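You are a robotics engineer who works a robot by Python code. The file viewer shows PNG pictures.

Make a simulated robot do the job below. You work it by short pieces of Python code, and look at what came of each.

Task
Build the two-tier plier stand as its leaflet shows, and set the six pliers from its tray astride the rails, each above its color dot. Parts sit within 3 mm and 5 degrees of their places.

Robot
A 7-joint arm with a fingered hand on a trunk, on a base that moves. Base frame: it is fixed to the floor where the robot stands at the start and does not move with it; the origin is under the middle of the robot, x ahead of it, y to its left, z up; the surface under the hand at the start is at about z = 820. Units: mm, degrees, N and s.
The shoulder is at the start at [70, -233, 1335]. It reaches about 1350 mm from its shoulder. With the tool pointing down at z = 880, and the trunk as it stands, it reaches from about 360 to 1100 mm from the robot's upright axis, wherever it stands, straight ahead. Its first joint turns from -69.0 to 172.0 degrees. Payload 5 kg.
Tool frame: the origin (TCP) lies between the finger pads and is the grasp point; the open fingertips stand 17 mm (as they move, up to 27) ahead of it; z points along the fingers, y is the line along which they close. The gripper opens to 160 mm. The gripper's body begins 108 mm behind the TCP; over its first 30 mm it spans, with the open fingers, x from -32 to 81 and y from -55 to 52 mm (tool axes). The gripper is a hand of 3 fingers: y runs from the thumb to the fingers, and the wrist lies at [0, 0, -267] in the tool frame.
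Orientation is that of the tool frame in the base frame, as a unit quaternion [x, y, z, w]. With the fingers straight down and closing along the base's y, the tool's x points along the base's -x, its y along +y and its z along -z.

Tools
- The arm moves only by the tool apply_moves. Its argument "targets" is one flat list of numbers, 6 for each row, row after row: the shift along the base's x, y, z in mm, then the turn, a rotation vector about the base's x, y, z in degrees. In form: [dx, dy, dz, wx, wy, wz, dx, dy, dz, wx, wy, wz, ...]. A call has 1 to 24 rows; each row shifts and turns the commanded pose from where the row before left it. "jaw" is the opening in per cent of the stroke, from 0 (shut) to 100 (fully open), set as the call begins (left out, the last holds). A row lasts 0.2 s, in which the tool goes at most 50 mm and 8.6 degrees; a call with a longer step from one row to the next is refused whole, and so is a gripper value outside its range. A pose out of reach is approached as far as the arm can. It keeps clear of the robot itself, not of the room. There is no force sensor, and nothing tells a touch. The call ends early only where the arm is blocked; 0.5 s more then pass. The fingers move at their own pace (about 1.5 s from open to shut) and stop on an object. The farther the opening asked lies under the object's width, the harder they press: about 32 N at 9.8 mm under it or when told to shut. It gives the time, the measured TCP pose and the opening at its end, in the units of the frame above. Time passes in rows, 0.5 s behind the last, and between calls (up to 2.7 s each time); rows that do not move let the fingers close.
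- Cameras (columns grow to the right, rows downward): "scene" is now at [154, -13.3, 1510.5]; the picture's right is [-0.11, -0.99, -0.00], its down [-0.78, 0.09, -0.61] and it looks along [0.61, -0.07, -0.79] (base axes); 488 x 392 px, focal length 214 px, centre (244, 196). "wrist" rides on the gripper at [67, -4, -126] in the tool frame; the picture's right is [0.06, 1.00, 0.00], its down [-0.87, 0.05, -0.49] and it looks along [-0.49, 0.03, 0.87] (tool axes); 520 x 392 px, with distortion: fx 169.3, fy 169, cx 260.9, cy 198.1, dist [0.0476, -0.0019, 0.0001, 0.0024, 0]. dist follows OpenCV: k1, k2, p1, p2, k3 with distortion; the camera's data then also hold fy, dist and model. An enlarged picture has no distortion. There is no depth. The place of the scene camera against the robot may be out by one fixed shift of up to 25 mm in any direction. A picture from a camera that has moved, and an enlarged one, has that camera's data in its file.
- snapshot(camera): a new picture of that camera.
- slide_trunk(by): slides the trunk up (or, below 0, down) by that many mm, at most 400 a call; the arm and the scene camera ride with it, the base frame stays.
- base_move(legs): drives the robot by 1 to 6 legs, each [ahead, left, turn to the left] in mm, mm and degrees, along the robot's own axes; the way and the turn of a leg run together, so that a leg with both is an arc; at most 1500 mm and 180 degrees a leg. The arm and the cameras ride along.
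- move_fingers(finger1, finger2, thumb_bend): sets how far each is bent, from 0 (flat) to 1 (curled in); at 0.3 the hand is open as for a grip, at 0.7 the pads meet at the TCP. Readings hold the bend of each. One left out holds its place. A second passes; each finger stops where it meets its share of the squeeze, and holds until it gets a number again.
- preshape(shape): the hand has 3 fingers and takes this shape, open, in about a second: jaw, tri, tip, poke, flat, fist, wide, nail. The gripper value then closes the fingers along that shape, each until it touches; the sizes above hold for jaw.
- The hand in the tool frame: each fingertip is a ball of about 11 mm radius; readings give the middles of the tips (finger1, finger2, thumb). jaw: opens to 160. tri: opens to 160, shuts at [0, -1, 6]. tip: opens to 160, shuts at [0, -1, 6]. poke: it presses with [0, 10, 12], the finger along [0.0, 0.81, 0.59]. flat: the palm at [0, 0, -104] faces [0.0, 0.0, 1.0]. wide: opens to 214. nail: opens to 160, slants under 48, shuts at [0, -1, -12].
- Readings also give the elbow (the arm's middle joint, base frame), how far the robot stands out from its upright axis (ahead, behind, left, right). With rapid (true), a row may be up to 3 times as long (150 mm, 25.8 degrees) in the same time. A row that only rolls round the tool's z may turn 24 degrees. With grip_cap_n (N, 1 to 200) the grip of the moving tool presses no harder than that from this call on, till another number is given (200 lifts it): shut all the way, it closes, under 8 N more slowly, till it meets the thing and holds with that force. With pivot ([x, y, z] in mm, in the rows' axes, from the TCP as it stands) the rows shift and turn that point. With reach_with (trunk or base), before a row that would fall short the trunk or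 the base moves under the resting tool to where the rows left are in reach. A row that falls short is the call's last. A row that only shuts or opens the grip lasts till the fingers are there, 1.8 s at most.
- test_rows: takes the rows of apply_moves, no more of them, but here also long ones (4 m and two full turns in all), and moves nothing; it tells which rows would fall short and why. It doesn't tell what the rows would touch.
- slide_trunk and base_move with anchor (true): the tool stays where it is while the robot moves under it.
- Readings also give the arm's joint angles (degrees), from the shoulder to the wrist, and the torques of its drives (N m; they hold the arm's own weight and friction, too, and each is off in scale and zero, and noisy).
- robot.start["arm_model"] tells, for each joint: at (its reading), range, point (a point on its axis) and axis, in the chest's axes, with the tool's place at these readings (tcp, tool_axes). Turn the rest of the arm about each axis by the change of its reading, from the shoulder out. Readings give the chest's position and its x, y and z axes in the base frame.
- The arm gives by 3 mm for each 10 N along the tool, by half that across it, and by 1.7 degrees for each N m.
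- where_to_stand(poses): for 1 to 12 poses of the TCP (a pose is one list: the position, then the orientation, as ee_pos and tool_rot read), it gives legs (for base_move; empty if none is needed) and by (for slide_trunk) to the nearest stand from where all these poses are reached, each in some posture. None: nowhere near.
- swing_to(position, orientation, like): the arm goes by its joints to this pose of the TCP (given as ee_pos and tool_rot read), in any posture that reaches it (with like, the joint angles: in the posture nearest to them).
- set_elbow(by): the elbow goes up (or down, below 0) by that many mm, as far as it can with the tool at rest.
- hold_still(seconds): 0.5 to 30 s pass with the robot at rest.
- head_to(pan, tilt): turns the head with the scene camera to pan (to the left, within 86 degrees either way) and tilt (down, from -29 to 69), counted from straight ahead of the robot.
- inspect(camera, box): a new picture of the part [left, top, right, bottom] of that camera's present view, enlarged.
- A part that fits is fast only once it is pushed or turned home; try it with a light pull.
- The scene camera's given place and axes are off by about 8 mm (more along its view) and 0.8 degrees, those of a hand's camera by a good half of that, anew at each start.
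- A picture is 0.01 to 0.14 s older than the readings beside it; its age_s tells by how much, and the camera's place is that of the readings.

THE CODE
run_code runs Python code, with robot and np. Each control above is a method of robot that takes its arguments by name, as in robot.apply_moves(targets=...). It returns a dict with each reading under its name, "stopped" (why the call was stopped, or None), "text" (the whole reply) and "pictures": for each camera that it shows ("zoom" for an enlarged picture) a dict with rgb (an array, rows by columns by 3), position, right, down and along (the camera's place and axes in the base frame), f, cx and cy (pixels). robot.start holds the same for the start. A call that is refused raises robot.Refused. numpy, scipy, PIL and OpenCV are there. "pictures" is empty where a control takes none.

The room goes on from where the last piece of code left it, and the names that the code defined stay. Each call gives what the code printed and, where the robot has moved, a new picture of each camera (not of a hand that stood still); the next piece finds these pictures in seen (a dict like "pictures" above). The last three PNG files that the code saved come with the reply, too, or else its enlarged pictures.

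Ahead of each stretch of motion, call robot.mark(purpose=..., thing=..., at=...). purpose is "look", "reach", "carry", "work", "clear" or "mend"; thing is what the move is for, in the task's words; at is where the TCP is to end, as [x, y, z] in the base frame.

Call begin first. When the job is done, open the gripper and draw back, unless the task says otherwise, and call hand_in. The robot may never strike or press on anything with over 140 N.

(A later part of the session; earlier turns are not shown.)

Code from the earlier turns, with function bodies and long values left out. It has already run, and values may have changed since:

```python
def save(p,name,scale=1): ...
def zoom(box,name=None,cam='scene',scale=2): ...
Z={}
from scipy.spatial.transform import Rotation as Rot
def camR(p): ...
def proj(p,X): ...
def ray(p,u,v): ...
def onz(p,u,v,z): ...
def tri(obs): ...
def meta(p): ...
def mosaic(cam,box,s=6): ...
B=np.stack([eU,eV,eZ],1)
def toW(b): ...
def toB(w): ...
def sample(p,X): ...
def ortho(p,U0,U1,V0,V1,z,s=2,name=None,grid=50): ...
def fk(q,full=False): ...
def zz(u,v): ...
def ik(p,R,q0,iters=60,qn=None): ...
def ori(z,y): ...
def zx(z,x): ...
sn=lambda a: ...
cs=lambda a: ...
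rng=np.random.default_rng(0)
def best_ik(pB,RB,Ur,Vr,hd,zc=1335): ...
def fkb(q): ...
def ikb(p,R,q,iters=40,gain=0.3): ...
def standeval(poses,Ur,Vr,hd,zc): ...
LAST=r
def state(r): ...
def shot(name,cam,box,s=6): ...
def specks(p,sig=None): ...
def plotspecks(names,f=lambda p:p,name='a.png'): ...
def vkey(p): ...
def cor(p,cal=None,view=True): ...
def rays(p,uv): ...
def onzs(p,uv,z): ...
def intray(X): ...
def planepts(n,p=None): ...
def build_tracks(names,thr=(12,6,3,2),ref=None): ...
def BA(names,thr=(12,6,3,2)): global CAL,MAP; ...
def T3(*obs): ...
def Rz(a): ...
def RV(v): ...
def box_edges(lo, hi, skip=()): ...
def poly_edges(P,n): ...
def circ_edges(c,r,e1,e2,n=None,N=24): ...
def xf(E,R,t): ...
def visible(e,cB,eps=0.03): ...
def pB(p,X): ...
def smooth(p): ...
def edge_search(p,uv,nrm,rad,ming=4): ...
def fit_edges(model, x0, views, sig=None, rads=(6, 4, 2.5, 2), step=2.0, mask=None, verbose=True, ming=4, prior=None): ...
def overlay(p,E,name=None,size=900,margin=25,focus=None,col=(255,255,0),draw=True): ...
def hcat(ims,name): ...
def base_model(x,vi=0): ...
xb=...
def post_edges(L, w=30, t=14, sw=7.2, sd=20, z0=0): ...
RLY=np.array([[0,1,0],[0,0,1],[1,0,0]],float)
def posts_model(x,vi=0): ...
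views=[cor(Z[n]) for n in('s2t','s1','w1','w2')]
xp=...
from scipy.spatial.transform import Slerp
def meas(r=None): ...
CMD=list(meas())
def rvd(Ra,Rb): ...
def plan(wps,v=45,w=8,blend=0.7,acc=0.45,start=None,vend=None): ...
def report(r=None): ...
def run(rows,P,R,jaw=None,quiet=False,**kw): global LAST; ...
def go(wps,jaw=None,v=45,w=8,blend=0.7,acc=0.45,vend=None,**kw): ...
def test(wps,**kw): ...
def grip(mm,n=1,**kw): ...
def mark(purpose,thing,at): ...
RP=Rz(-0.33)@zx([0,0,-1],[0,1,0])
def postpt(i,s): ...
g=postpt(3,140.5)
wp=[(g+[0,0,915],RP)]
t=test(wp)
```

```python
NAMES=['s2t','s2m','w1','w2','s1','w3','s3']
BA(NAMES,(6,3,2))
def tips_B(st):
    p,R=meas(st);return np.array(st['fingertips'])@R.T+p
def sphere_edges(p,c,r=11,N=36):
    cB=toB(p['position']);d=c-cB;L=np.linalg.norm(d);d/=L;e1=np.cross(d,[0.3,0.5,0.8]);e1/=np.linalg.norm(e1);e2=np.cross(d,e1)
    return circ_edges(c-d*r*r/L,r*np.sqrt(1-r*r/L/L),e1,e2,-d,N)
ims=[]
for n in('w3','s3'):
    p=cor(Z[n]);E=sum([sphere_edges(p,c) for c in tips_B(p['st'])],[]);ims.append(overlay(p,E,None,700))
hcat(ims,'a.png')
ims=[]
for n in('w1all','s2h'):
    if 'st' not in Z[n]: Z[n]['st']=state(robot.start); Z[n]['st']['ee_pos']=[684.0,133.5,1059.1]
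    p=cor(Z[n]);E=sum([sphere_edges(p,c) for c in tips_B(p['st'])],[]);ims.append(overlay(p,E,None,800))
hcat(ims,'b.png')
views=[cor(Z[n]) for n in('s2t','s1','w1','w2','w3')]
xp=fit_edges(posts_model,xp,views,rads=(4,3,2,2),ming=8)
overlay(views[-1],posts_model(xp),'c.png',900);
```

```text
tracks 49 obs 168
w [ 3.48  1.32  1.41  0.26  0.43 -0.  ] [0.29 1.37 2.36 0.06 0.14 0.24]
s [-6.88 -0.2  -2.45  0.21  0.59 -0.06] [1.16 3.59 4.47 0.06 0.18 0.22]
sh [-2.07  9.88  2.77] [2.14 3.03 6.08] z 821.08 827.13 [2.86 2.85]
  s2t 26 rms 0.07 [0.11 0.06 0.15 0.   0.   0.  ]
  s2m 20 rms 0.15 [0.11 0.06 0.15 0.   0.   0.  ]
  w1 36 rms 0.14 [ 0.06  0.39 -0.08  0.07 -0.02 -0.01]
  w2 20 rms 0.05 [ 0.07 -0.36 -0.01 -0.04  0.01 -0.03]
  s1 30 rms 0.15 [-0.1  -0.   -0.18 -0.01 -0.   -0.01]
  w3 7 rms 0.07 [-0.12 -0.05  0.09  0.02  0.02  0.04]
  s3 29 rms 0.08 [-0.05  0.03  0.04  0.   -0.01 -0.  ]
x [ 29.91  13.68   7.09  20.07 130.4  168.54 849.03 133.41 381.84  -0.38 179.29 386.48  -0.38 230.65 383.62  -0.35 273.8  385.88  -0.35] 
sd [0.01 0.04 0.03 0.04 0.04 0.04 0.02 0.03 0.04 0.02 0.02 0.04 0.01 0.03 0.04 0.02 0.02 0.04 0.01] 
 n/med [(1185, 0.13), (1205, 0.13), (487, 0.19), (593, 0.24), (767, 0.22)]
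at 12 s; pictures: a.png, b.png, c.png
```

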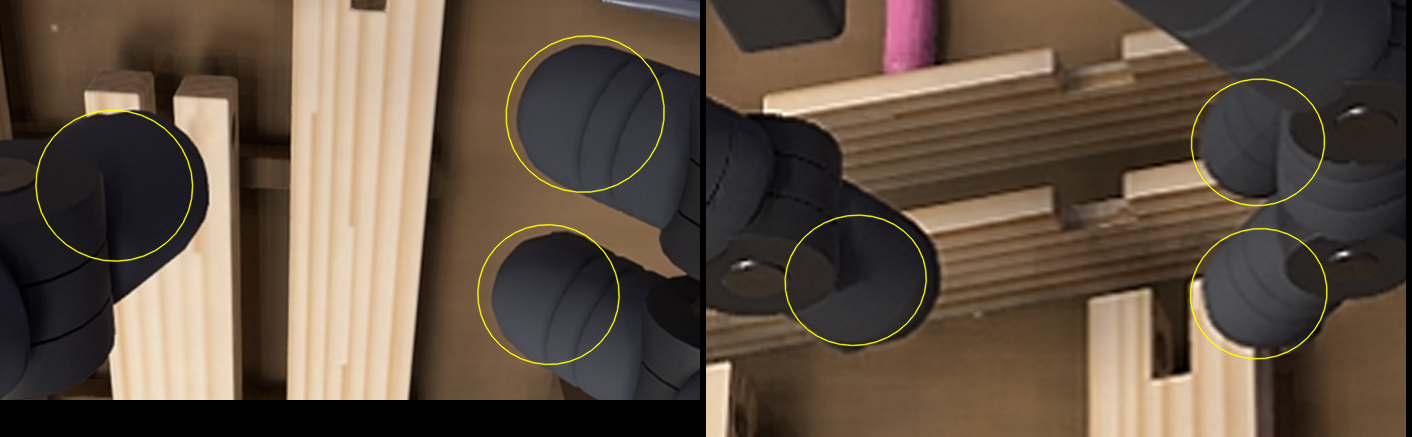

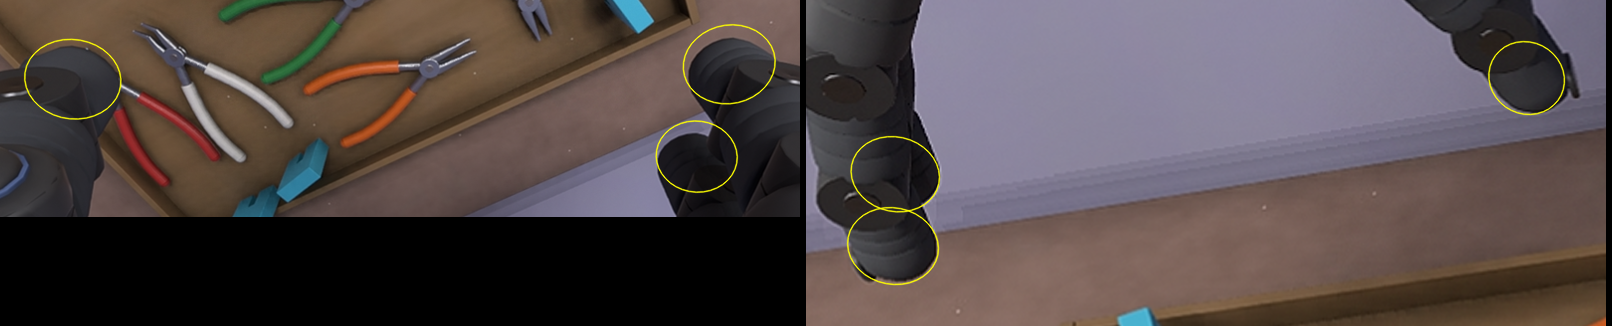

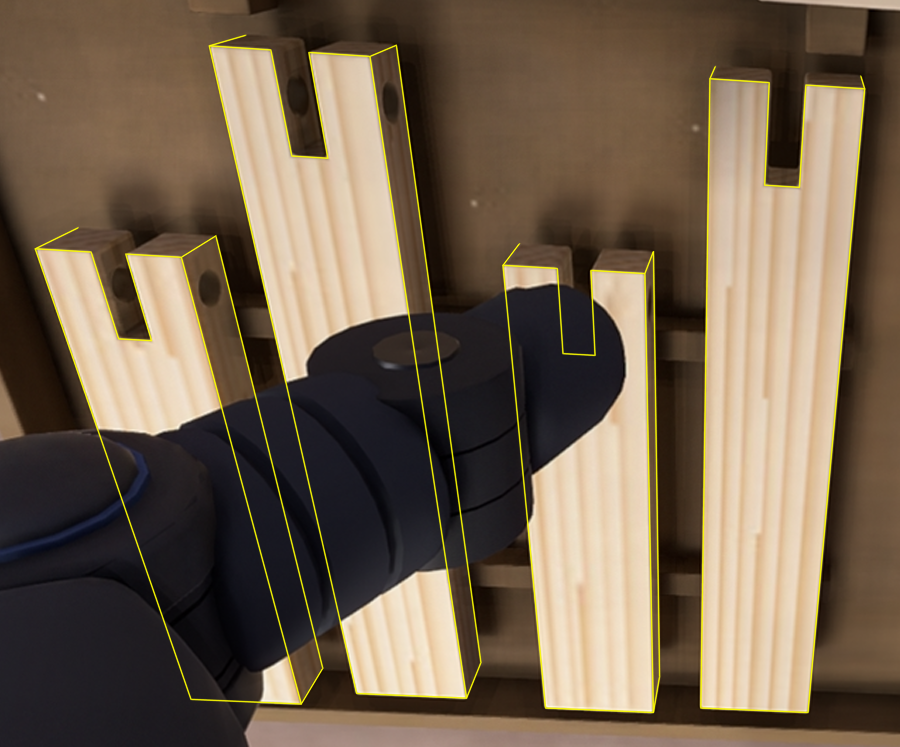

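```python
RP=Rz(-0.35)@zx([0,0,-1],[0,1,0])
g=postpt(3,142)+[0.5,0,847.6]
go([(g,RP)],v=30,vend=0.3)
grip(0)
shot('w4','wrist',[150,80,370,330],s=5); shot('s4','scene',[105,170,220,290])
save(Z['w4'],'a.png',0.75); save(Z['s4'],'b.png',1.3)
```

```text
t 14.0 pos [274.24 526.24 849.1 ] err [-0.93 -1.64  1.5 ] rot err [-0.11  0.03 -0.07] gap 43.3 stopped None 
 q [110.3, -1.2, -130.2, 113.9, -45.6, 3.9, -64.6] tau [47.38, 4.57, 15.18, -1.65, 0.04, -0.3, 0.19] 
 tips [[15.1, 32.7, 5.6], [-15.6, 32.0, 6.1], [0.1, -34.3, 4.6]] [0.59, 0.59, 0.59]
t 15.5 pos [274.33 525.83 849.1 ] err [-0.83 -2.05  1.5 ] rot err [-0.11  0.03 -0.07] gap 26.0 stopped None 
 q [110.3, -1.1, -130.2, 113.9, -45.6, 3.8, -64.6] tau [48.53, 4.94, 14.38, -1.66, 0.28, -0.02, -0.15] 
 tips [[14.6, 22.8, 6.6], [-15.4, 23.0, 5.8], [-0.4, -23.7, 4.7]] [0.64, 0.64, 0.64]
at 16 s; pictures: scene, wrist, a.png, b.png
```

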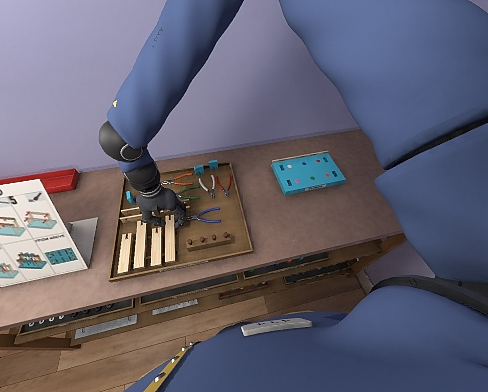

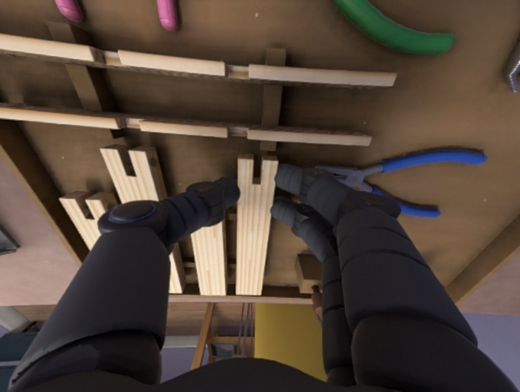

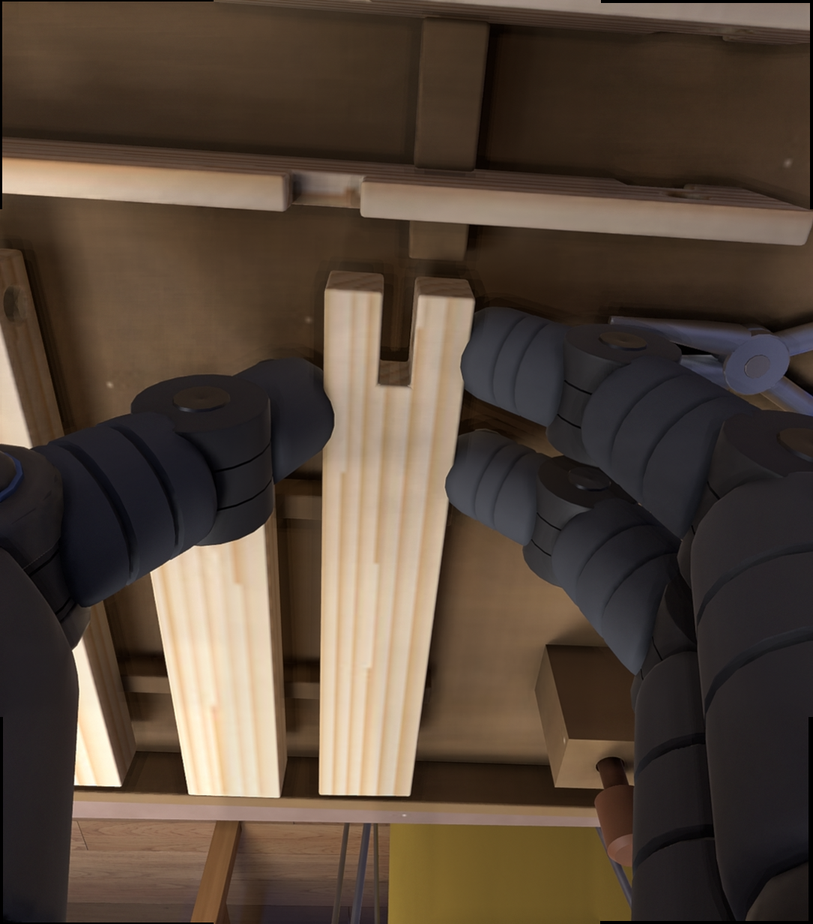

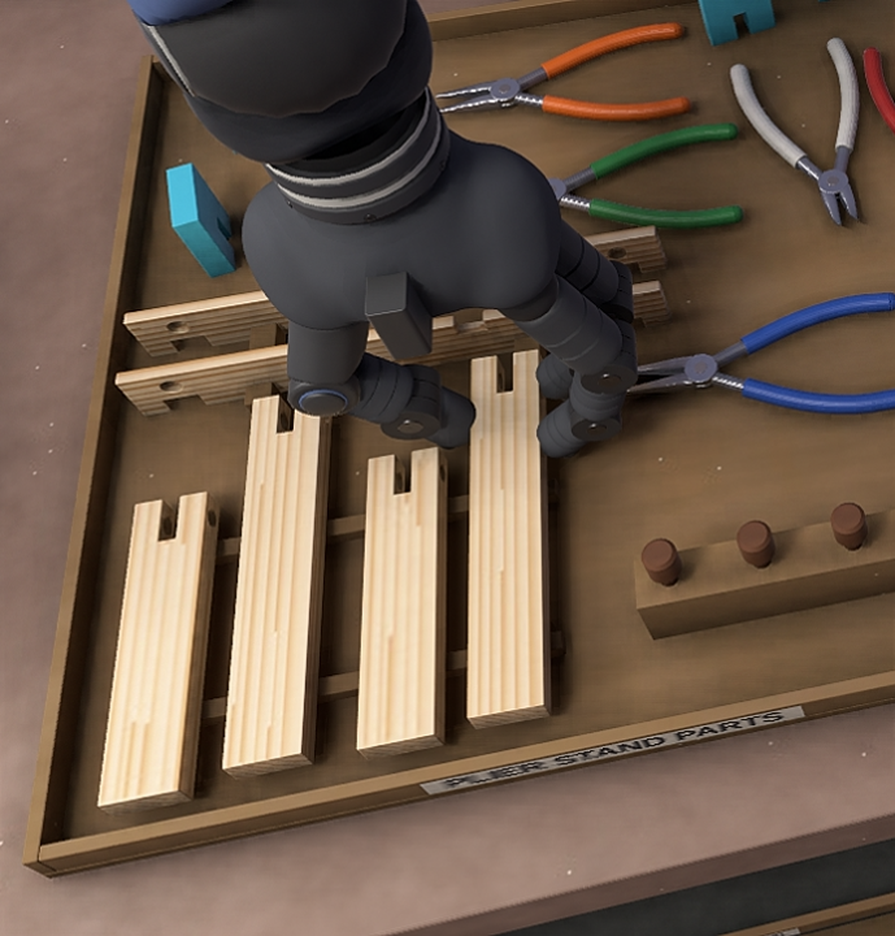

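```python
def pose_model(E,R0,t0):
    return lambda x,vi=0: xf(E,RV(x[3:6])@R0,t0+x[:3])
def fitpose(E,R0,t0,views,sig=(3,3,3,2,2,2),**kw):
    x=fit_edges(pose_model(E,R0,t0),np.zeros(6),views,sig=sig,**kw);return RV(x[3:6])@R0,t0+x[:3]
def post_edges_c(L,s):  # origin at s from the foot
    return xf(post_edges(L,29.9,13.8,7.1,20),np.eye(3),np.array([0,0,-s]))
views=[cor(Z['w4']),cor(Z['s4'])]
E=post_edges_c(168.3,142)
Ro,to=fitpose(E,Rz(-0.35)@RLY,postpt(3,142)+[0,0,842.1],views,ming=8)
pt,Rt=meas();HOLD=(Rt.T@Ro,Rt.T@(to-pt));print(HOLD)
hcat([overlay(v,xf(E,Ro,to),None,700) for v in views],'a.png')
xb=fit_edges(base_model,xb+np.r_[0.4,1.3,-0.2,np.zeros(11)],[cor(Z['s2b'])],sig=[5,5,.01,1,3,3,3,3,1,1,2,1,3,2],rads=(4,3,2,2))
def bpt(u,v,z=0): return xb[:3]+Rz(xb[3])@np.array([u,v,z],float)
def toolfor(Ro,to,H=None):
    H=H or HOLD;Rt=Ro@H[0].T;return to-Rt@H[1],Rt
RUP=lambda:Rz(xb[3])@np.diag([1.,1,1])
print('object axes if x->+U:',RUP())
pe,Re=toolfor(RUP(),bpt(-100.2,42.1,142+12));print(pe,Re)
p0,R0=CMD
wp=[(p0+[0,0,45],R0),(p0+[30,15,130],RV(rvd(Re,R0)*0.15)@R0),(pe+[-120,-20,50],RV(rvd(Re,R0)*0.85)@R0),(pe+[0,0,25],Re),(pe,Re)]
rows,P,R=plan(wp)
for p,r in zip(P,R): print(p,p+r@(HOLD[1]+HOLD[0]@[0,0,-142]))
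test(wp);
```

```text
x [ 0.52 -0.21 -1.95 -0.66  0.95 -0.53] 
sd [0.03 0.05 0.11 0.05 0.21 0.02] 
 n/med [(122, 0.74), (295, 0.15)]
(array([[ 0.01, -0.01,  1.  ],
       [ 0.02,  1.  ,  0.01],
       [-1.  ,  0.02,  0.01]]), array([1.87, 0.85, 8.95]))
x [844.71 650.92 851.2    1.59 130.57  80.4  100.48  42.21  14.79  30.69  66.37   8.93  27.02  -0.18] 
sd [0.03 0.06 0.01 0.02 0.04 1.66 0.05 0.06 0.1  0.17 0.09 0.05 0.09 1.66] 
 n/med [(846, 0.08)]
object axes if x->+U: [[ 1.   -0.03  0.  ]
 [ 0.03  1.    0.  ]
 [ 0.    0.    1.  ]]
[ 752.32  689.5  1003.24] [[ 0.01 -0.01 -1.  ]
 [-0.01  1.   -0.01]
 [ 1.    0.01  0.01]]
[275.17 527.88 867.57] [274.04 387.77 859.99]
[279.68 530.14 904.92] [282.15 390.3  893.48]
[292.56 536.58 941.9 ] [304.65 398.68 918.93]
[307.72 543.74 975.14] [328.36 409.45 940.04]
[336.58 555.04 984.86] [364.45 425.98 937.35]
[367.01 566.82 991.9 ] [400.64 444.49 931.93]
[397.44 578.6  998.93] [435.25 464.38 926.71]
[ 427.88  590.37 1005.97] [468.22 485.5  921.92]
[ 458.31  602.15 1013.01] [499.48 507.67 917.78]
[ 488.74  613.93 1020.04] [529.02 530.69 914.5 ]
[ 519.17  625.71 1027.08] [556.87 554.35 912.28]
[ 549.6   637.49 1034.11] [583.06 578.43 911.3 ]
[ 580.03  649.26 1041.15] [607.68 602.69 911.7 ]
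[ 610.46  661.04 1048.18] [630.85 626.9  913.61]
[ 644.62  671.43 1050.45] [656.89 648.8  912.5 ]
[ 687.28  678.66 1041.79] [691.62 665.7  902.13]
[ 730.13  685.8  1032.83] [725.88 682.01 892.62]
[ 751.35  689.34 1016.41] [742.62 689.87 876.36]
[ 752.32  689.5  1003.24] [743.38 690.23 863.2 ]
19 rows: would fall short: row 12, 13, 14, 15, 16, 17, 18 (row 12: joint 3, 7 at its end (1 is at the shoulder); short by 12.0 mm and 3.0 degrees; another posture of the arm reaches the last pose; with reach_with the robot looks for a place from which the rows are in reach)
fingertips at the last pose, as now bent (base frame): [[998.0, -256.0, 1019.0], [998.0, -256.0, 989.0], [961.0, -283.0, 1004.0]]
at 16 s; pictures: scene, wrist, a.png
```

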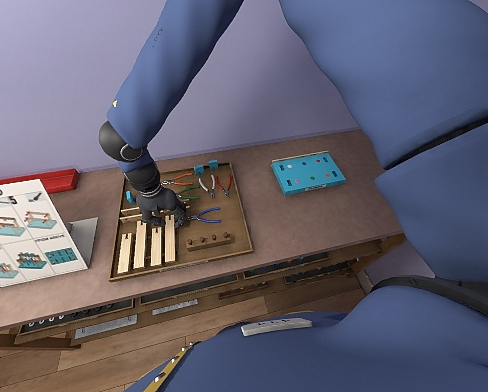

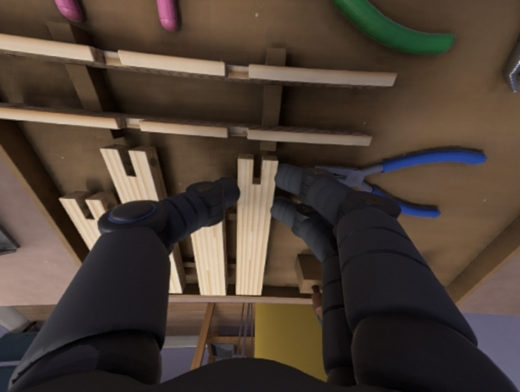

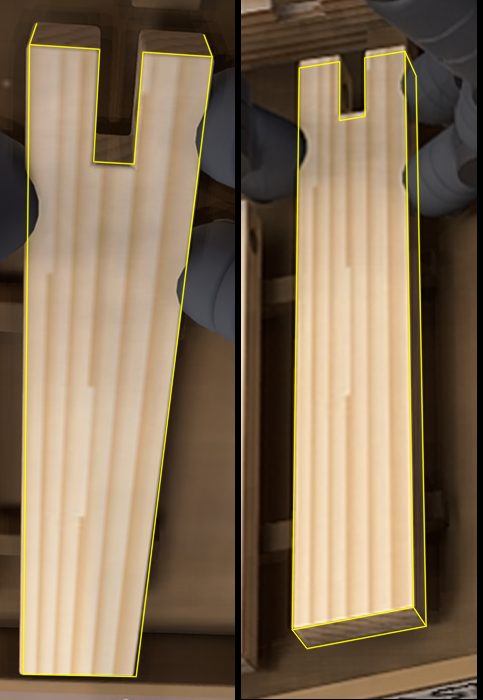

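```python
def chest(r=None):
    r=r or LAST;return toB(r['chest position']),B.T@np.array(r['chest axes']).T
def simq(P,R,q=None,gain=0.0):
    c,Rc=chest();q=np.array(LAST['joint angles'] if q is None else q,float)[None];out=[]
    for p,r in zip(P,R):
        q,ok,m,pts=ikb((Rc.T@(p-c))[None],(Rc.T@r)[None],q,iters=12,gain=gain);out.append(np.r_[q[0],ok[0],(Rc@pts[0,3]+c)[2]])
    return np.array(out)
def ypr(yaw,tilt): return Rz(yaw)@RV([-tilt,0,0])@zx([0,0,-1],[0,1,0])
print(ypr(-90,90),ypr(90,90))
pe,Re=toolfor(RUP(),bpt(-100.2,42.1,142+12))
print(simq(*plan(wp)[1:]))
def tw(yaw,tilt): return Rz(yaw)@RV([tilt,0,0])@zx([0,0,-1],[0,1,0])
print(tw(90,90))
for name,mid in dict(tiltfirst=[(15,35),(45,80)],yawfirst=[(45,10),(90,45)],both=[(15,15),(75,75)]).items():
    w2=[(p0+[0,0,45],R0),(p0+[60,30,150],tw(*mid[0])),(pe+[-150,-20,50],tw(*mid[1])),(pe+[0,0,25],Re),(pe,Re)]
    print(name);test(w2);print(simq(*plan(w2)[1:])[[5,10,-1]])
```

```text
[[ 0.  0. -1.]
 [ 0. -1. -0.]
 [-1.  0. -0.]] [[-0.  0.  1.]
 [ 0.  1. -0.]
 [-1.  0. -0.]]
[[ 111.65   -0.59 -129.89  114.    -45.53    5.36  -65.05    1.   1520.45]
 [ 115.42    1.05 -129.06  117.02  -44.62    5.18  -65.56    1.   1555.66]
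 [ 119.14    4.96 -128.9   122.39  -42.22   -0.3   -69.59    1.   1588.84]
 [ 121.98    9.68 -129.06  127.14  -39.79   -5.82  -75.16    1.   1611.54]
 [ 121.73   16.5  -130.46  131.15  -37.08  -13.01  -84.57    1.   1602.58]
 [ 120.45   24.81 -131.83  134.18  -33.46  -18.91  -96.96    1.   1578.57]
 [ 118.57   34.34 -132.89  136.1   -28.54  -22.21 -112.07    1.   1542.6 ]
 [ 116.36   44.33 -133.66  136.79  -22.59  -22.   -128.67    1.   1499.48]
 [ 114.23   53.66 -134.25  136.23  -16.54  -18.09 -144.63    1.   1457.44]
 [ 112.49   61.49 -134.85  134.47  -11.2   -11.11 -158.29    1.   1422.89]
 [ 111.28   67.45 -135.63  131.64   -6.64   -2.1  -169.18    1.   1397.79]
 [ 117.06   68.77 -145.87  127.87    2.23    8.03 -171.      0.   1409.6 ]
 [ 116.8    71.17 -146.    123.28    6.79   18.72 -171.      0.   1398.78]
 [ 115.72   72.1  -146.    118.03   12.21   29.43 -171.      0.   1391.37]
 [ 113.91   71.84 -146.    112.13   19.51   39.81 -171.      0.   1386.41]
 [ 110.59   70.94 -146.    105.31   29.49   49.56 -171.      0.   1378.19]
 [ 104.27   68.76 -146.     96.92   45.09   57.86 -171.      0.   1360.65]
 [  97.4    66.65 -146.     90.75   56.64   61.11 -171.      0.   1336.1 ]
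 [  95.22   65.72 -146.     89.3    59.01   61.01 -171.      0.   1327.57]]
[[-0.  0. -1.]
 [ 0.  1.  0.]
 [ 1.  0. -0.]]
tiltfirst
21 rows: would fall short: row 9, 10, 11, 13, 14, 15, 16, 17, 18, 19, 20, 21 (row 9: joint 3, 4 at its end (1 is at the shoulder); short by 7.0 mm and 1.0 degrees; another posture of the arm reaches the last pose; with reach_with the robot looks for a place from which the rows are in reach)
fingertips at the last pose, as now bent (base frame): [[998.0, -256.0, 1020.0], [998.0, -255.0, 990.0], [961.0, -282.0, 1004.0]]
[[ 125.12   -1.24 -130.48  133.99  -51.65  -25.64  -61.46    1.   1638.5 ]
 [  97.12   62.63 -130.23  142.93   11.91  -48.38 -171.      0.   1346.97]
 [  95.22   65.72 -146.     89.3    59.01   61.01 -171.      0.   1327.57]]
yawfirst
22 rows: would fall short: row 13, 14, 15, 16, 17, 18, 19, 20, 21 (row 13: joint 3, 7 at its end (1 is at the shoulder); short by 30.0 mm and 6.0 degrees; another posture of the arm reaches the last pose; with reach_with the robot looks for a place from which the rows are in reach)
fingertips at the last pose, as now bent (base frame): [[998.0, -255.0, 1020.0], [998.0, -255.0, 990.0], [960.0, -282.0, 1004.0]]
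[[ 123.29    6.39 -130.6   123.25  -41.48    3.35  -97.95    1.   1623.42]
 [ 125.19   40.08 -136.57  129.5   -30.64    0.66 -157.57    1.   1570.82]
 [  95.22   65.72 -146.     89.3    59.01   61.01 -171.      0.   1327.57]]
both
20 rows: would fall short: row 12, 13, 14, 15, 16, 17, 18, 19 (row 12: joint 3, 7 at its end (1 is at the shoulder); short by 15.0 mm and 4.0 degrees; another posture of the arm reaches the last pose; with reach_with the robot looks for a place from which the rows are in reach)
fingertips at the last pose, as now bent (base frame): [[998.0, -256.0, 1020.0], [998.0, -256.0, 990.0], [961.0, -283.0, 1004.0]]
[[ 125.49   15.61 -131.7   133.65  -42.12  -16.69  -89.14    1.   1633.89]
 [ 114.24   61.94 -135.42  136.1   -11.69  -17.32 -168.03    1.   1429.48]
 [  95.22   65.72 -146.     89.3    59.01   61.01 -171.      0.   1327.57]]
at 16 s; pictures: scene, wrist
```

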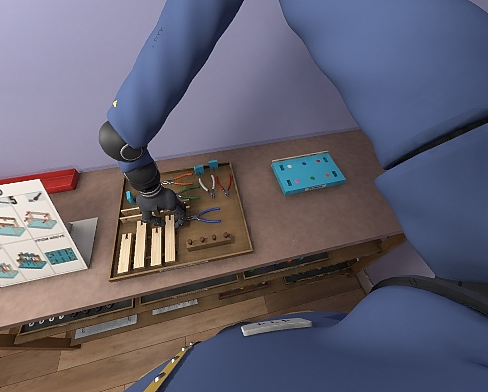

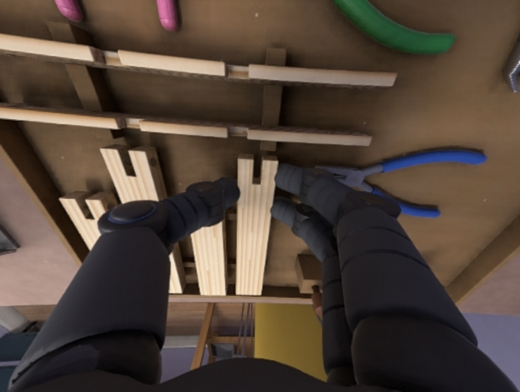

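```python
def manifold(p,R,n=200):
    c,Rc=chest();q0=np.c_[rng.uniform(-20,130,n),rng.uniform(-10,100,n),rng.uniform(-140,30,n),rng.uniform(60,130,n),rng.uniform(-70,70,n),rng.uniform(-100,100,n),rng.uniform(-160,160,n)]
    q,ok,m,pts=ikb(np.tile(Rc.T@(p-c),(n,1)),np.tile(Rc.T@R,(n,1,1)),q0,iters=40,gain=0)
    q=q[ok];el=(pts[ok][:,3]@Rc.T+c);i=np.argsort(q[:,2]);q=q[i];el=el[i];keep=[0] if len(q) else []
    for j in range(1,len(q)):
        if min(np.abs(q[j]-q[k]).max() for k in keep)>12: keep.append(j)
    return np.c_[q[keep],el[keep]]
print(manifold(pe+[0,0,30],Re).round())
def jpath(qa,qb,n=12):
    c,Rc=chest();q=np.linspace(qa,qb,n+1)[1:];p,R,_,_=fkb(q);return p@Rc.T+c,Rc@R
```

```text
[[  85.   75. -122.   94.   29.   66.  171. 1182.  292. 1300.]
 [  76.   76. -109.   95.   20.   67.  165. 1187.  276. 1282.]
 [  67.   77.  -97.   95.   12.   67.  161. 1190.  264. 1267.]
 [  56.   77.  -83.   95.    3.   67.  156. 1191.  254. 1249.]
 [  46.   76.  -69.   95.   -6.   67.  150. 1191.  245. 1230.]
 [  37.   75.  -56.   95.  -15.   67.  145. 1188.  238. 1209.]
 [  29.   72.  -42.   94.  -28.   66.  137. 1182.  232. 1178.]
 [  23.   69.  -32.   94.  -41.   64.  130. 1172.  230. 1146.]
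 [  20.   64.  -21.   92.  -55.   61.  123. 1154.  232. 1106.]
 [  18.   58.  -12.   90.  -69.   57.  116. 1128.  238. 1062.]
 [  18.   52.   -4.   88.  -81.   51.  111. 1095.  249. 1019.]]
at 16 s; pictures: none, as the robot has not moved
```

```python
s=dict(Z['start_scene']);s['cam']='scene';s=cor(s)
for uv in [(343,219),(400,262),(480,324)]: print('floor edge',toB(onz(s,*uv,0)))
for uv in [(398,138),(315,97)]: print('bench',toB(onz(s,*uv,821)))
shot('sr','scene',[320,60,440,300],s=3);save(Z['sr'],'a.png',1.3)
save(Z['start_scene'],'b.png',2)
print(manifold(pe+[200,0,0],Re).round())
print(manifold(pe+[200,-84,-40],Re).round())
```

```text
floor edge [1323.69  345.27    0.  ]
floor edge [1337.72 -135.15    0.  ]
floor edge [1342.09 -639.75    0.  ]
bench [1302.86  348.23  821.  ]
bench [1295.55  900.65  821.  ]
[[  93.   62. -138.   63.  -80.  114.   60. 1125.  392. 1323.]
 [  86.   67. -121.   63.  -80.  105.   68. 1145.  361. 1298.]
 [  79.   70. -108.   64.  -76.   99.   76. 1158.  336. 1279.]
 [  70.   72.  -94.   67.  -68.   94.   88. 1171.  306. 1262.]
 [  60.   75.  -82.   71.  -50.   91.  107. 1184.  272. 1252.]
 [  56.   77.  -79.   73.  -38.   90.  119. 1190.  256. 1250.]
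 [  46.   78.  -77.   74.   22.   89.  171. 1195.  235. 1233.]
 [  44.   76.  -77.   72.   42.   90. -171. 1188.  244. 1216.]
 [  52.   78.  -76.   74.  -25.   89.  130. 1194.  244. 1248.]
 [  47.   78.  -76.   75.   10.   89.  160. 1197.  233. 1240.]
 [  50.   78.  -76.   75.  -12.   89.  142. 1196.  237. 1246.]
 [  42.   74.  -75.   70.   55.   91. -159. 1182.  251. 1200.]
 [  38.   71.  -69.   67.   68.   94. -145. 1171.  259. 1174.]
 [  32.   67.  -57.   64.   77.  100. -132. 1157.  261. 1137.]
 [  27.   63.  -45.   63.   80.  106. -123. 1142.  259. 1102.]]
[[  55.   76.  -81.   72.  -83.   91.   70. 1187.  261. 1240.]
 [  37.   79.  -80.   77.   60.   88. -164. 1201.  208. 1224.]
 [  35.   76.  -78.   74.   75.   89. -149. 1193.  220. 1202.]
 [  33.   82.  -73.   81.   31.   87.  171. 1210.  189. 1247.]
 [  46.   78.  -70.   74.  -72.   88.   83. 1195.  236. 1236.]
 [  30.   83.  -67.   82.   17.   87.  159. 1212.  183. 1252.]
 [  39.   79.  -64.   77.  -59.   88.   95. 1201.  217. 1239.]
 [  28.   83.  -62.   83.    1.   87.  146. 1213.  180. 1254.]
 [  33.   81.  -60.   80.  -42.   87.  110. 1208.  198. 1245.]
 [  27.   83.  -59.   82.  -12.   87.  135. 1213.  181. 1253.]
 [  29.   82.  -58.   82.  -26.   87.  123. 1211.  187. 1250.]]
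at 16 s; pictures: a.png, b.png
```

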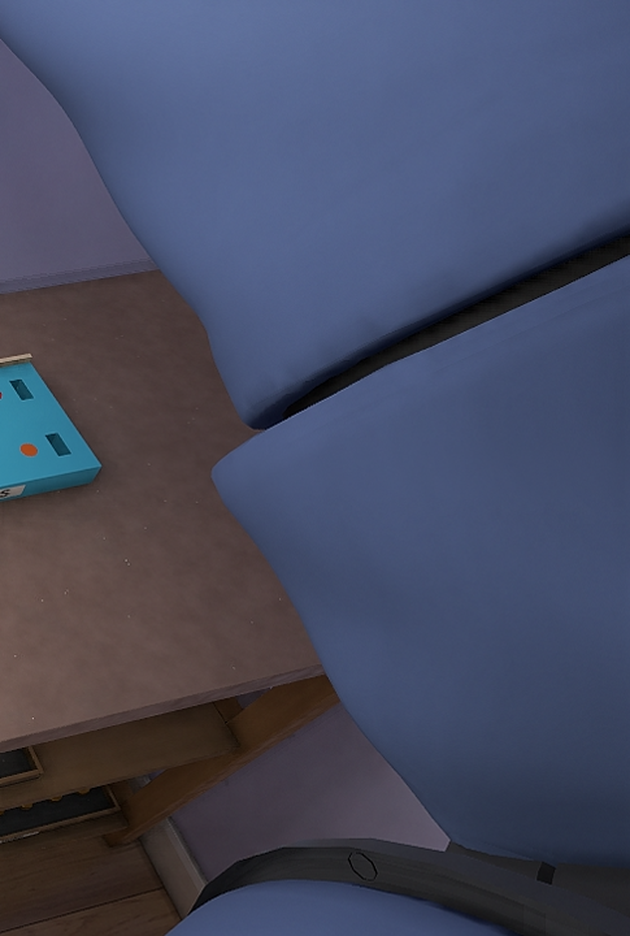

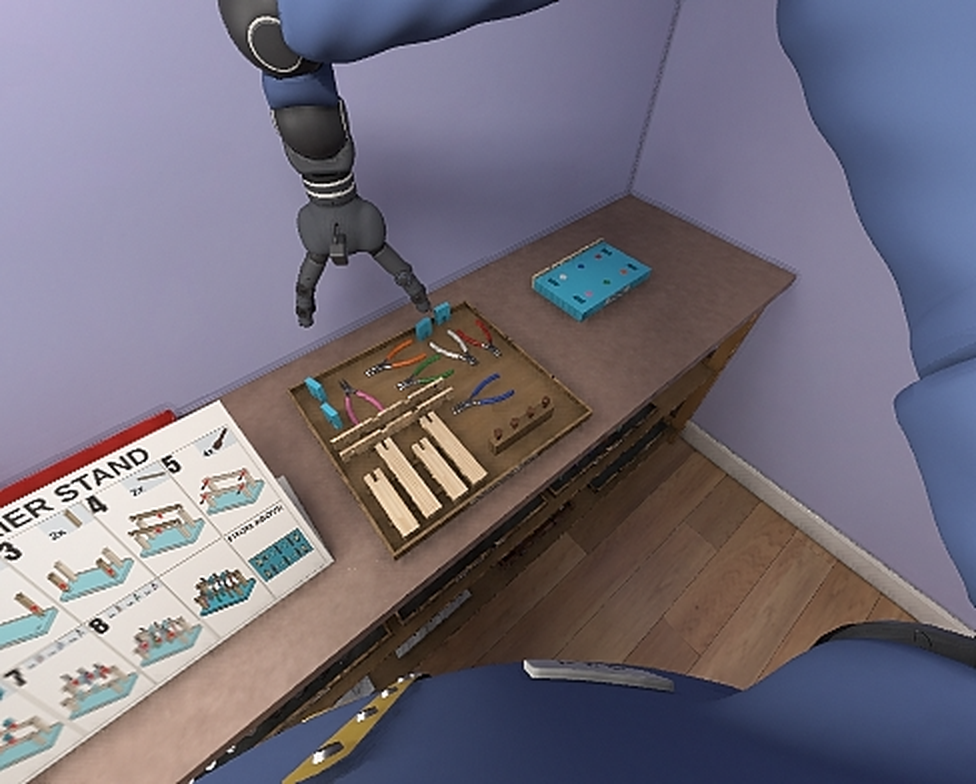

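```python
def near(p,R,q,gain=0):
    c,Rc=chest();q,ok,m,_=ikb((Rc.T@(p-c))[None],(Rc.T@R)[None],np.array(q,float)[None],iters=30,gain=gain);assert ok[0];return q[0]
def showj(qa,qb,pts,n=12):
    c,Rc=chest();q=np.linspace(qa,qb,n+1);p,R,J,_=fkb(q);p=p@Rc.T+c;R=Rc@R
    for i in range(n+1): print(p[i].round(),'z',R[i][:,2],'pts',(p[i]+np.array(pts)@R[i].T).round().ravel(),'elbow',(Rc@J[i,3]+c).round(),'wr',(Rc@J[i,5]+c).round())
pl=p0+[0,0,90]
qa=near(pl,R0,LAST['joint angles']);qb=near(pe+[0,0,30],Re,[56,77,-83,95,3,67,156]);print(qa,qb)
showj(qa,qb,[HOLD[1]+HOLD[0]@[0,0,-142]])
P,R=jpath(qa,qb,12)
w2=[(p0+[0,0,50],R0)]+list(zip(P,R))+[(pe,Re)]
test(w2);
```

```text
[ 118.42    0.59 -127.75  116.53  -45.3    10.79  -63.39] [ 56.45  76.95 -83.04  95.39   3.18  67.34 155.7 ]
[275. 528. 938.] z [ 0.  0. -1.] pts [274. 388. 930.] elbow [ 594.  562. 1583.] wr [ 275.  528. 1204.]
[247. 508. 941.] z [-0.15 -0.17 -0.97] pts [193. 380. 964.] elbow [ 653.  587. 1538.] wr [ 286.  554. 1200.]
[226. 501. 954.] z [-0.3  -0.31 -0.9 ] pts [ 133.  411. 1007.] elbow [ 713.  602. 1490.] wr [ 305.  585. 1194.]
[216. 509. 973.] z [-0.44 -0.41 -0.79] pts [ 103.  471. 1046.] elbow [ 772.  605. 1440.] wr [ 335.  619. 1185.]
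[221. 529. 993.] z [-0.58 -0.47 -0.67] pts [ 104.  549. 1069.] elbow [ 831.  598. 1392.] wr [ 375.  654. 1171.]
[ 240.  558. 1011.] z [-0.7  -0.48 -0.53] pts [ 135.  631. 1070.] elbow [ 889.  580. 1346.] wr [ 427.  687. 1152.]
[ 277.  593. 1025.] z [-0.8  -0.46 -0.39] pts [ 192.  702. 1052.] elbow [ 945.  552. 1305.] wr [ 490.  716. 1130.]
[ 329.  629. 1033.] z [-0.87 -0.4  -0.27] pts [ 267.  754. 1020.] elbow [ 997.  515. 1272.] wr [ 562.  737. 1105.]
[ 396.  662. 1036.] z [-0.93 -0.33 -0.16] pts [354. 784. 981.] elbow [1046.  470. 1246.] wr [ 644.  750. 1079.]
[ 476.  686. 1034.] z [-0.97 -0.25 -0.08] pts [449. 790. 944.] elbow [1091.  420. 1231.] wr [ 733.  752. 1056.]
[ 564.  700. 1031.] z [-0.99 -0.16 -0.03] pts [547. 774. 913.] elbow [1130.  365. 1226.] wr [ 827.  743. 1038.]
[ 658.  701. 1030.] z [-1.   -0.08  0.  ] pts [646. 739. 896.] elbow [1164.  309. 1232.] wr [ 923.  723. 1029.]
[ 752.  689. 1033.] z [-1.   -0.01  0.01] pts [743. 690. 893.] elbow [1191.  254. 1249.] wr [1019.  693. 1031.]
37 rows: every row is in reach
fingertips at the last pose, as now bent (base frame): [[998.0, -256.0, 1020.0], [998.0, -255.0, 990.0], [961.0, -282.0, 1004.0]]
at 16 s; pictures: scene, wrist
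```

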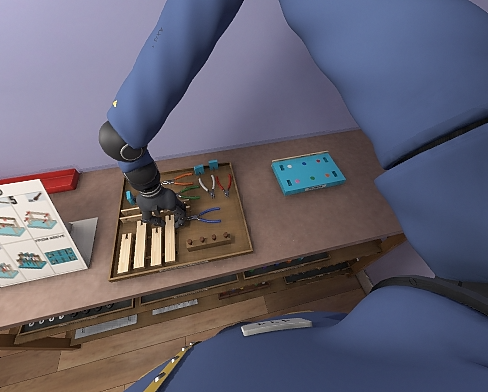

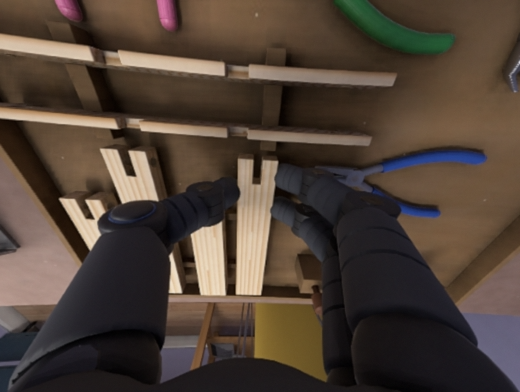

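```python
def swing(p,R,like):
    global LAST
    LAST=robot.swing_to(position=[float(x) for x in toW(p)],orientation=[float(x) for x in Rot.from_matrix(B@R).as_quat()],like=[float(x) for x in like])
    CMD[0],CMD[1]=np.array(p,float),R.copy();report()
    if LAST['stopped']: print(LAST['text'])
mark('carry','tall post',pe-[0,0,36])
go([(pl,R0)],vend=0.8)
swing(pe+[0,0,25],Re,qb)
shot('w5','wrist',[100,20,420,370],s=5); shot('s5','scene',[240,90,400,230])
save(Z['w5'],'a.png',0.6); save(Z['s5'],'b.png',1.1)
```

```text
t 16.8 pos [274.21 526.02 940.3 ] err [-0.95 -1.86  2.7 ] rot err [ 0.    0.   -0.07] gap 26.1 stopped None 
 q [117.4, 1.5, -125.4, 117.2, -48.0, 10.1, -63.0] tau [47.42, 5.14, 13.5, -4.77, 0.24, -0.06, -0.1] 
 tips [[14.6, 22.8, 6.6], [-15.4, 23.0, 5.8], [-0.4, -23.7, 4.7]] [0.64, 0.64, 0.64]
t 28.2 pos [ 753.58  689.3  1028.6 ] err [ 1.26 -0.2   0.36] rot err [-0.03 -0.14 -0.09] gap 26.0 stopped None 
 q [52.1, 77.0, -77.0, 96.5, -1.6, 66.3, 152.6] tau [30.11, 24.55, 18.28, 5.19, 2.47, 0.78, -0.12] 
 tips [[14.6, 22.8, 6.6], [-15.4, 22.3, 5.7], [-0.4, -23.7, 4.7]] [0.64, 0.64, 0.64]
at 28 s; pictures: scene, wrist, a.png, b.png
```

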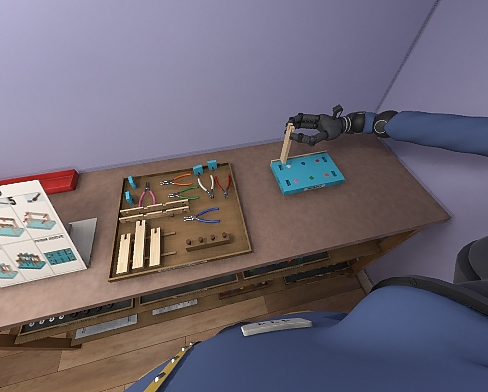

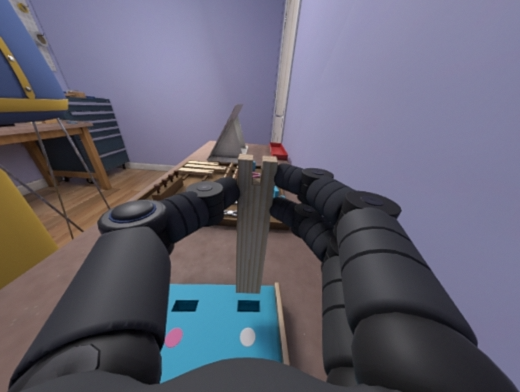

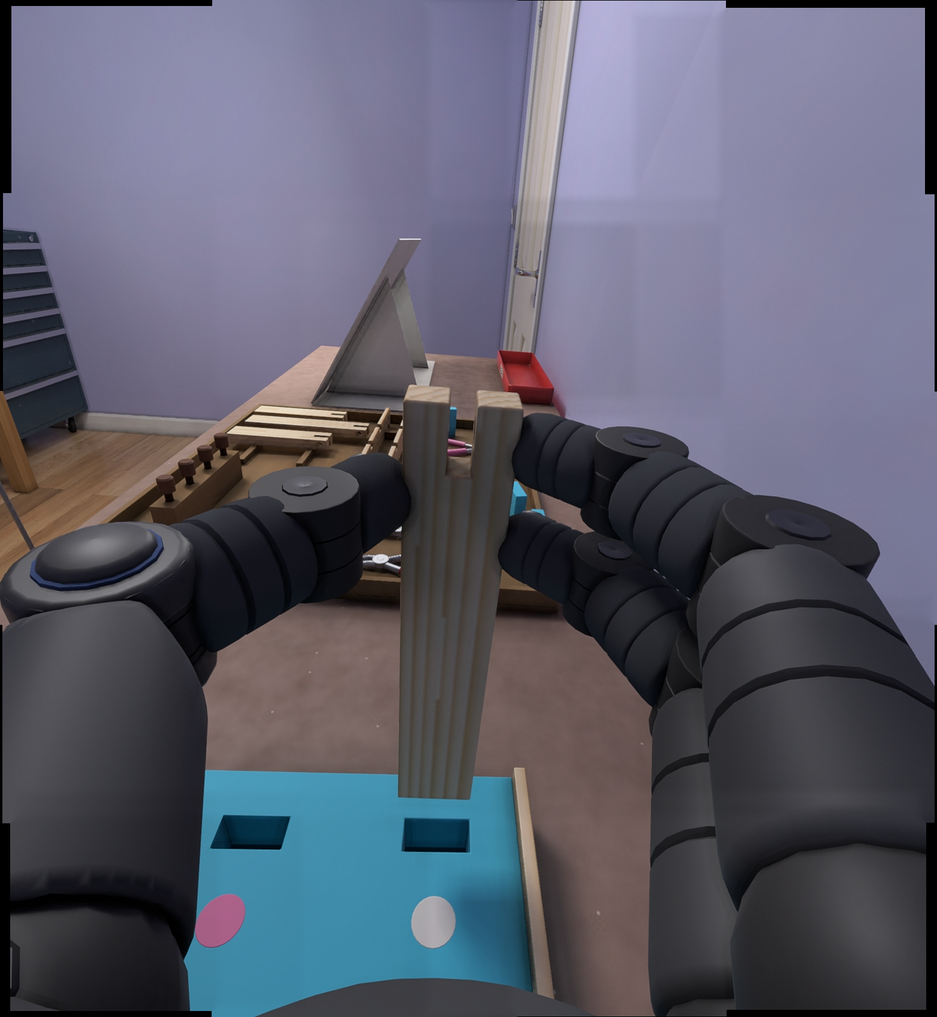

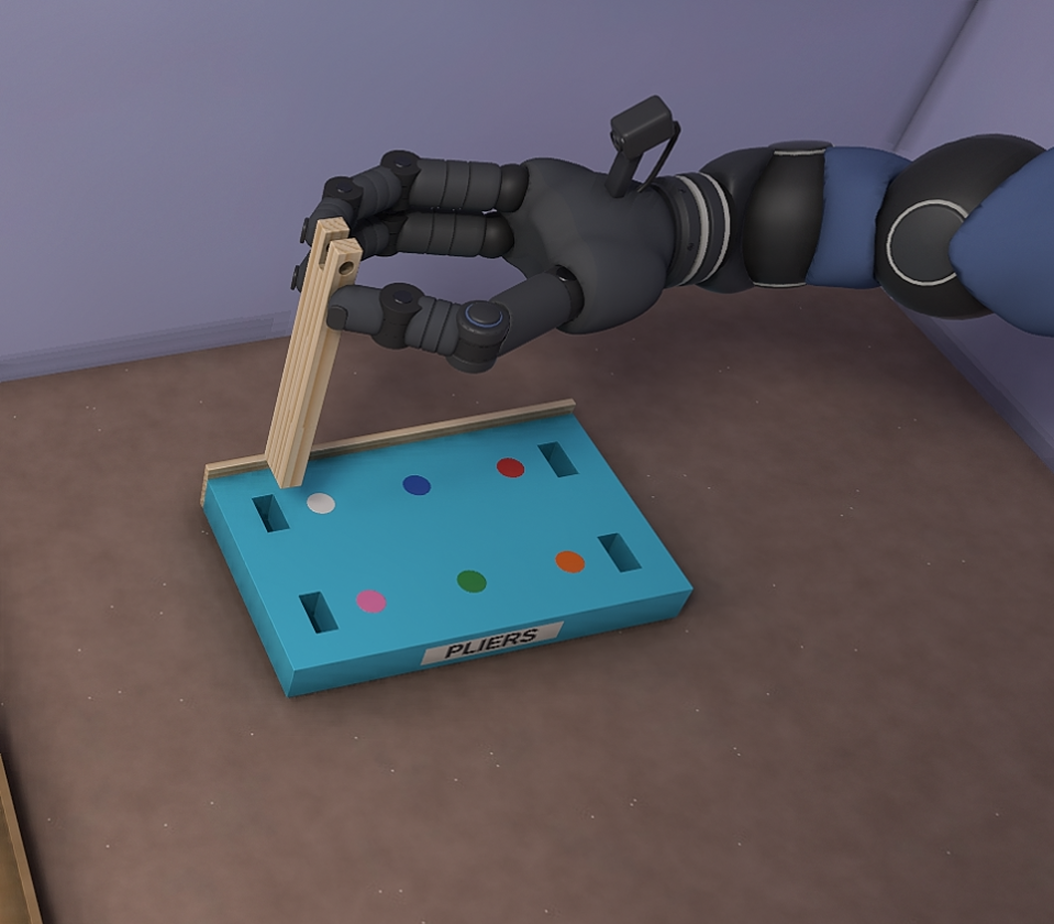

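```python
NAMES=['s2t','s2m','w1','w2','s1','w3','s3','s5','w5']
BA(NAMES,(8,4,2.5))
def viewshift(E,p,d):
    c=toB(p['position']);R=RV(d[3:]);return xf(E,R,c-R@c+d[:3])
def with_views(model,nx,views):
    return lambda x,vi: viewshift(model(x[:nx],vi),views[vi],x[nx+6*vi:nx+6*vi+6])
def vsig(views,k=1): return np.concatenate([[.4*k]*3+[.07*k]*3 if p['cam']=='wrist' else [.7*k]*3+[.08*k]*3 for p in views])
views=[cor(Z[n]) for n in('s2b','s5','w5','w1')]
x=fit_edges(with_views(base_model,14,views),np.r_[xb,np.zeros(24)],views,sig=np.r_[[5,5,5,1,3,3,3,3,1,1,2,1,3,2],vsig(views)],rads=(6,4,2,2),ming=6)
hcat([overlay(views[i],with_views(base_model,14,views)(x,i),None,750) for i in(1,2)],'a.png')
```

```text
tracks 80 obs 260
w [ 3.39  0.1   3.52  0.27  0.49 -0.09] [0.27 0.46 0.66 0.06 0.09 0.16]
s [-7.17  0.36 -2.02  0.2   0.52 -0.14] [1.06 3.56 4.43 0.06 0.12 0.14]
sh [-0.08  8.95 -0.24] [1.45 2.12 5.69] z 819.6 825.63 [0.46 0.48]
  s2t 26 rms 0.07 [ 0.11  0.04  0.16 -0.    0.    0.01]
  s2m 51 rms 0.12 [ 0.11  0.04  0.16 -0.    0.    0.01]
  w1 36 rms 0.13 [ 0.07  0.37 -0.25  0.06 -0.01 -0.01]
  w2 20 rms 0.05 [ 0.08 -0.3  -0.18 -0.03  0.01 -0.03]
  s1 30 rms 0.13 [-0.1  -0.02 -0.09 -0.01 -0.   -0.01]
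  w3 7 rms 0.07 [-0.19 -0.04  0.32  0.02  0.03  0.04]
  s3 29 rms 0.10 [-0.07  0.    0.03  0.   -0.01  0.  ]
  s5 55 rms 0.07 [ 0.02  0.07 -0.1   0.   -0.    0.  ]
  w5 6 rms 0.07 [ 0.06 -0.05  0.11  0.01 -0.   -0.  ]
x [842.13 651.78 849.35   1.69 130.1   80.14 100.18  42.11  14.84  30.74  66.21   8.97  27.    -0.07   0.44  -0.28  -0.1    0.02   0.    -0.     0.46  -0.19
   0.03   0.02   0.01  -0.01  -0.19  -0.1    0.01  -0.01  -0.09   0.02  -0.12   0.26  -0.     0.02  -0.02  -0.04] 
sd [0.4  0.38 0.43 0.03 0.1  1.66 0.08 0.04 0.05 0.07 0.07 0.02 0.06 1.66 0.47 0.51 0.51 0.03 0.03 0.03 0.47 0.51 0.51 0.03 0.03 0.03 0.36 0.34 0.33 0.05 0.06
 0.04 0.34 0.33 0.36 0.04 0.02 0.03] 
 n/med [(846, 0.08), (846, 0.1), (195, 0.2), (393, 0.13)]
at 28 s; pictures: a.png
```

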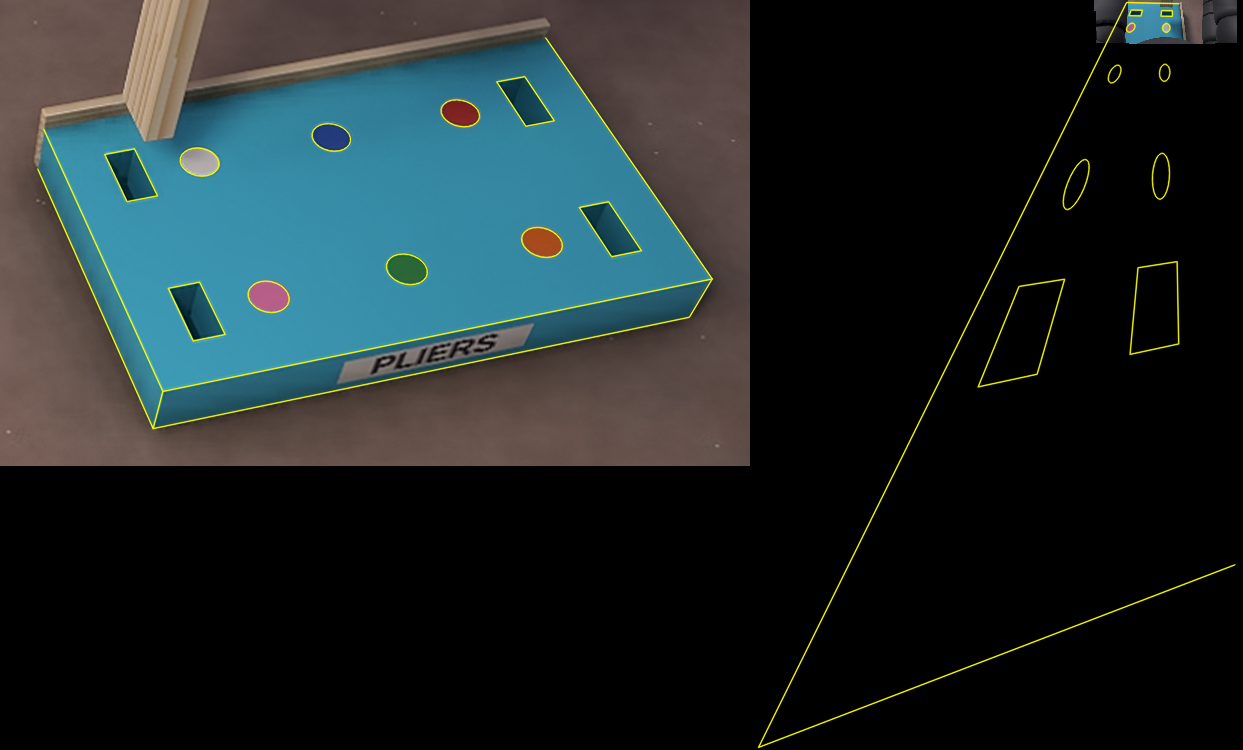

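```python
xb=x[:14].copy()
def base_local(): return base_model(np.r_[0,0,0,0,xb[4:]])
STATIC=[]   # extra edges in the base plate's frame
def relfit(E,R0,t0,views,sig=(3,3,3,2,2,2),bs=(0.3,0.3,0.05),k=1.5,rads=(8,5,3,2),show='a.png',ming=5,mask=None,focus=None,verbose=False,size=700,static=None):
    global xb
    BL=base_local()+(STATIC if static is None else static)
    def m(x): return xf(E,RV(x[3:6])@R0,t0+x[:3])+xf(BL,Rz(xb[3]+x[8]),xb[:3]+[x[6],x[7],0])
    M=with_views(m,9,views)
    x=fit_edges(M,np.zeros(9+6*len(views)),views,sig=np.r_[sig,bs,vsig(views,k)],rads=rads,ming=ming,mask=mask,verbose=verbose)
    Ro,to=RV(x[3:6])@R0,t0+x[:3]
    if show:
        f=np.array([e[0] for e in xf(E,Ro,to)]+[e[1] for e in xf(E,Ro,to)]+([] if focus is None else list(focus)))
        hcat([overlay(v,M(x,i),None,size,focus=f,margin=40) for i,v in enumerate(views)],show)
    print('fit obj',x[:6],'base',x[6:9],'views',x[9:].reshape(-1,6).round(2).tolist())
    xb=xb+np.r_[x[6],x[7],0,x[8],np.zeros(10)]
    return Ro,to
def inbase(Ro,to): return Rz(-xb[3])@(to-xb[:3]),rvd(Rz(-xb[3])@Ro,np.eye(3))
def held(): pt,Rt=meas();return Rt@HOLD[0],pt+Rt@HOLD[1]
def sethold(Ro,to):
    global HOLD;pt,Rt=meas();HOLD=(Rt.T@Ro,Rt.T@(to-pt))
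views=[cor(Z['w5']),cor(Z['s5'])]
E=post_edges_c(168.1,142)
Ro,to=relfit(E,*held(),views,focus=[bpt(-120,20,0),bpt(-80,60,0)],rads=(14,8,4,2,2),verbose=True,size=900)
sethold(Ro,to);print(HOLD)
print('foot',inbase(Ro,to+Ro@[0,0,-142]))
```

```text
Traceback (most recent call last):
  File "code33", line 24, in <module>
    Ro,to=relfit(E,*held(),views,focus=[bpt(-120,20,0),bpt(-80,60,0)],rads=(14,8,4,2,2),verbose=True,size=900)
          ~~~~~~^^^^^^^^^^^^^^^^^^^^^^^^^^^^^^^^^^^^^^^^^^^^^^^^^^^^^^^^^^^^^^^^^^^^^^^^^^^^^^^^^^^^^^^^^^^^^^
  File "code33", line 10, in relfit
    x=fit_edges(M,np.zeros(9+6*len(views)),views,sig=np.r_[sig,bs,vsig(views,k)],rads=rads,ming=ming,mask=mask,verbose=verbose)
  File "code20", line 49, in fit_edges
    E=model(x,vi);cB=toB(p['position']);I=[];T=[]
  File "code32", line 7, in <lambda>
    return lambda x,vi: viewshift(model(x[:nx],vi),views[vi],x[nx+6*vi:nx+6*vi+6])
                                  ~~~~~^^^^^^^^^^^
TypeError: relfit.<locals>.m() takes 1 positional argument but 2 were given
at 28 s; pictures: none, as the robot has not moved
```

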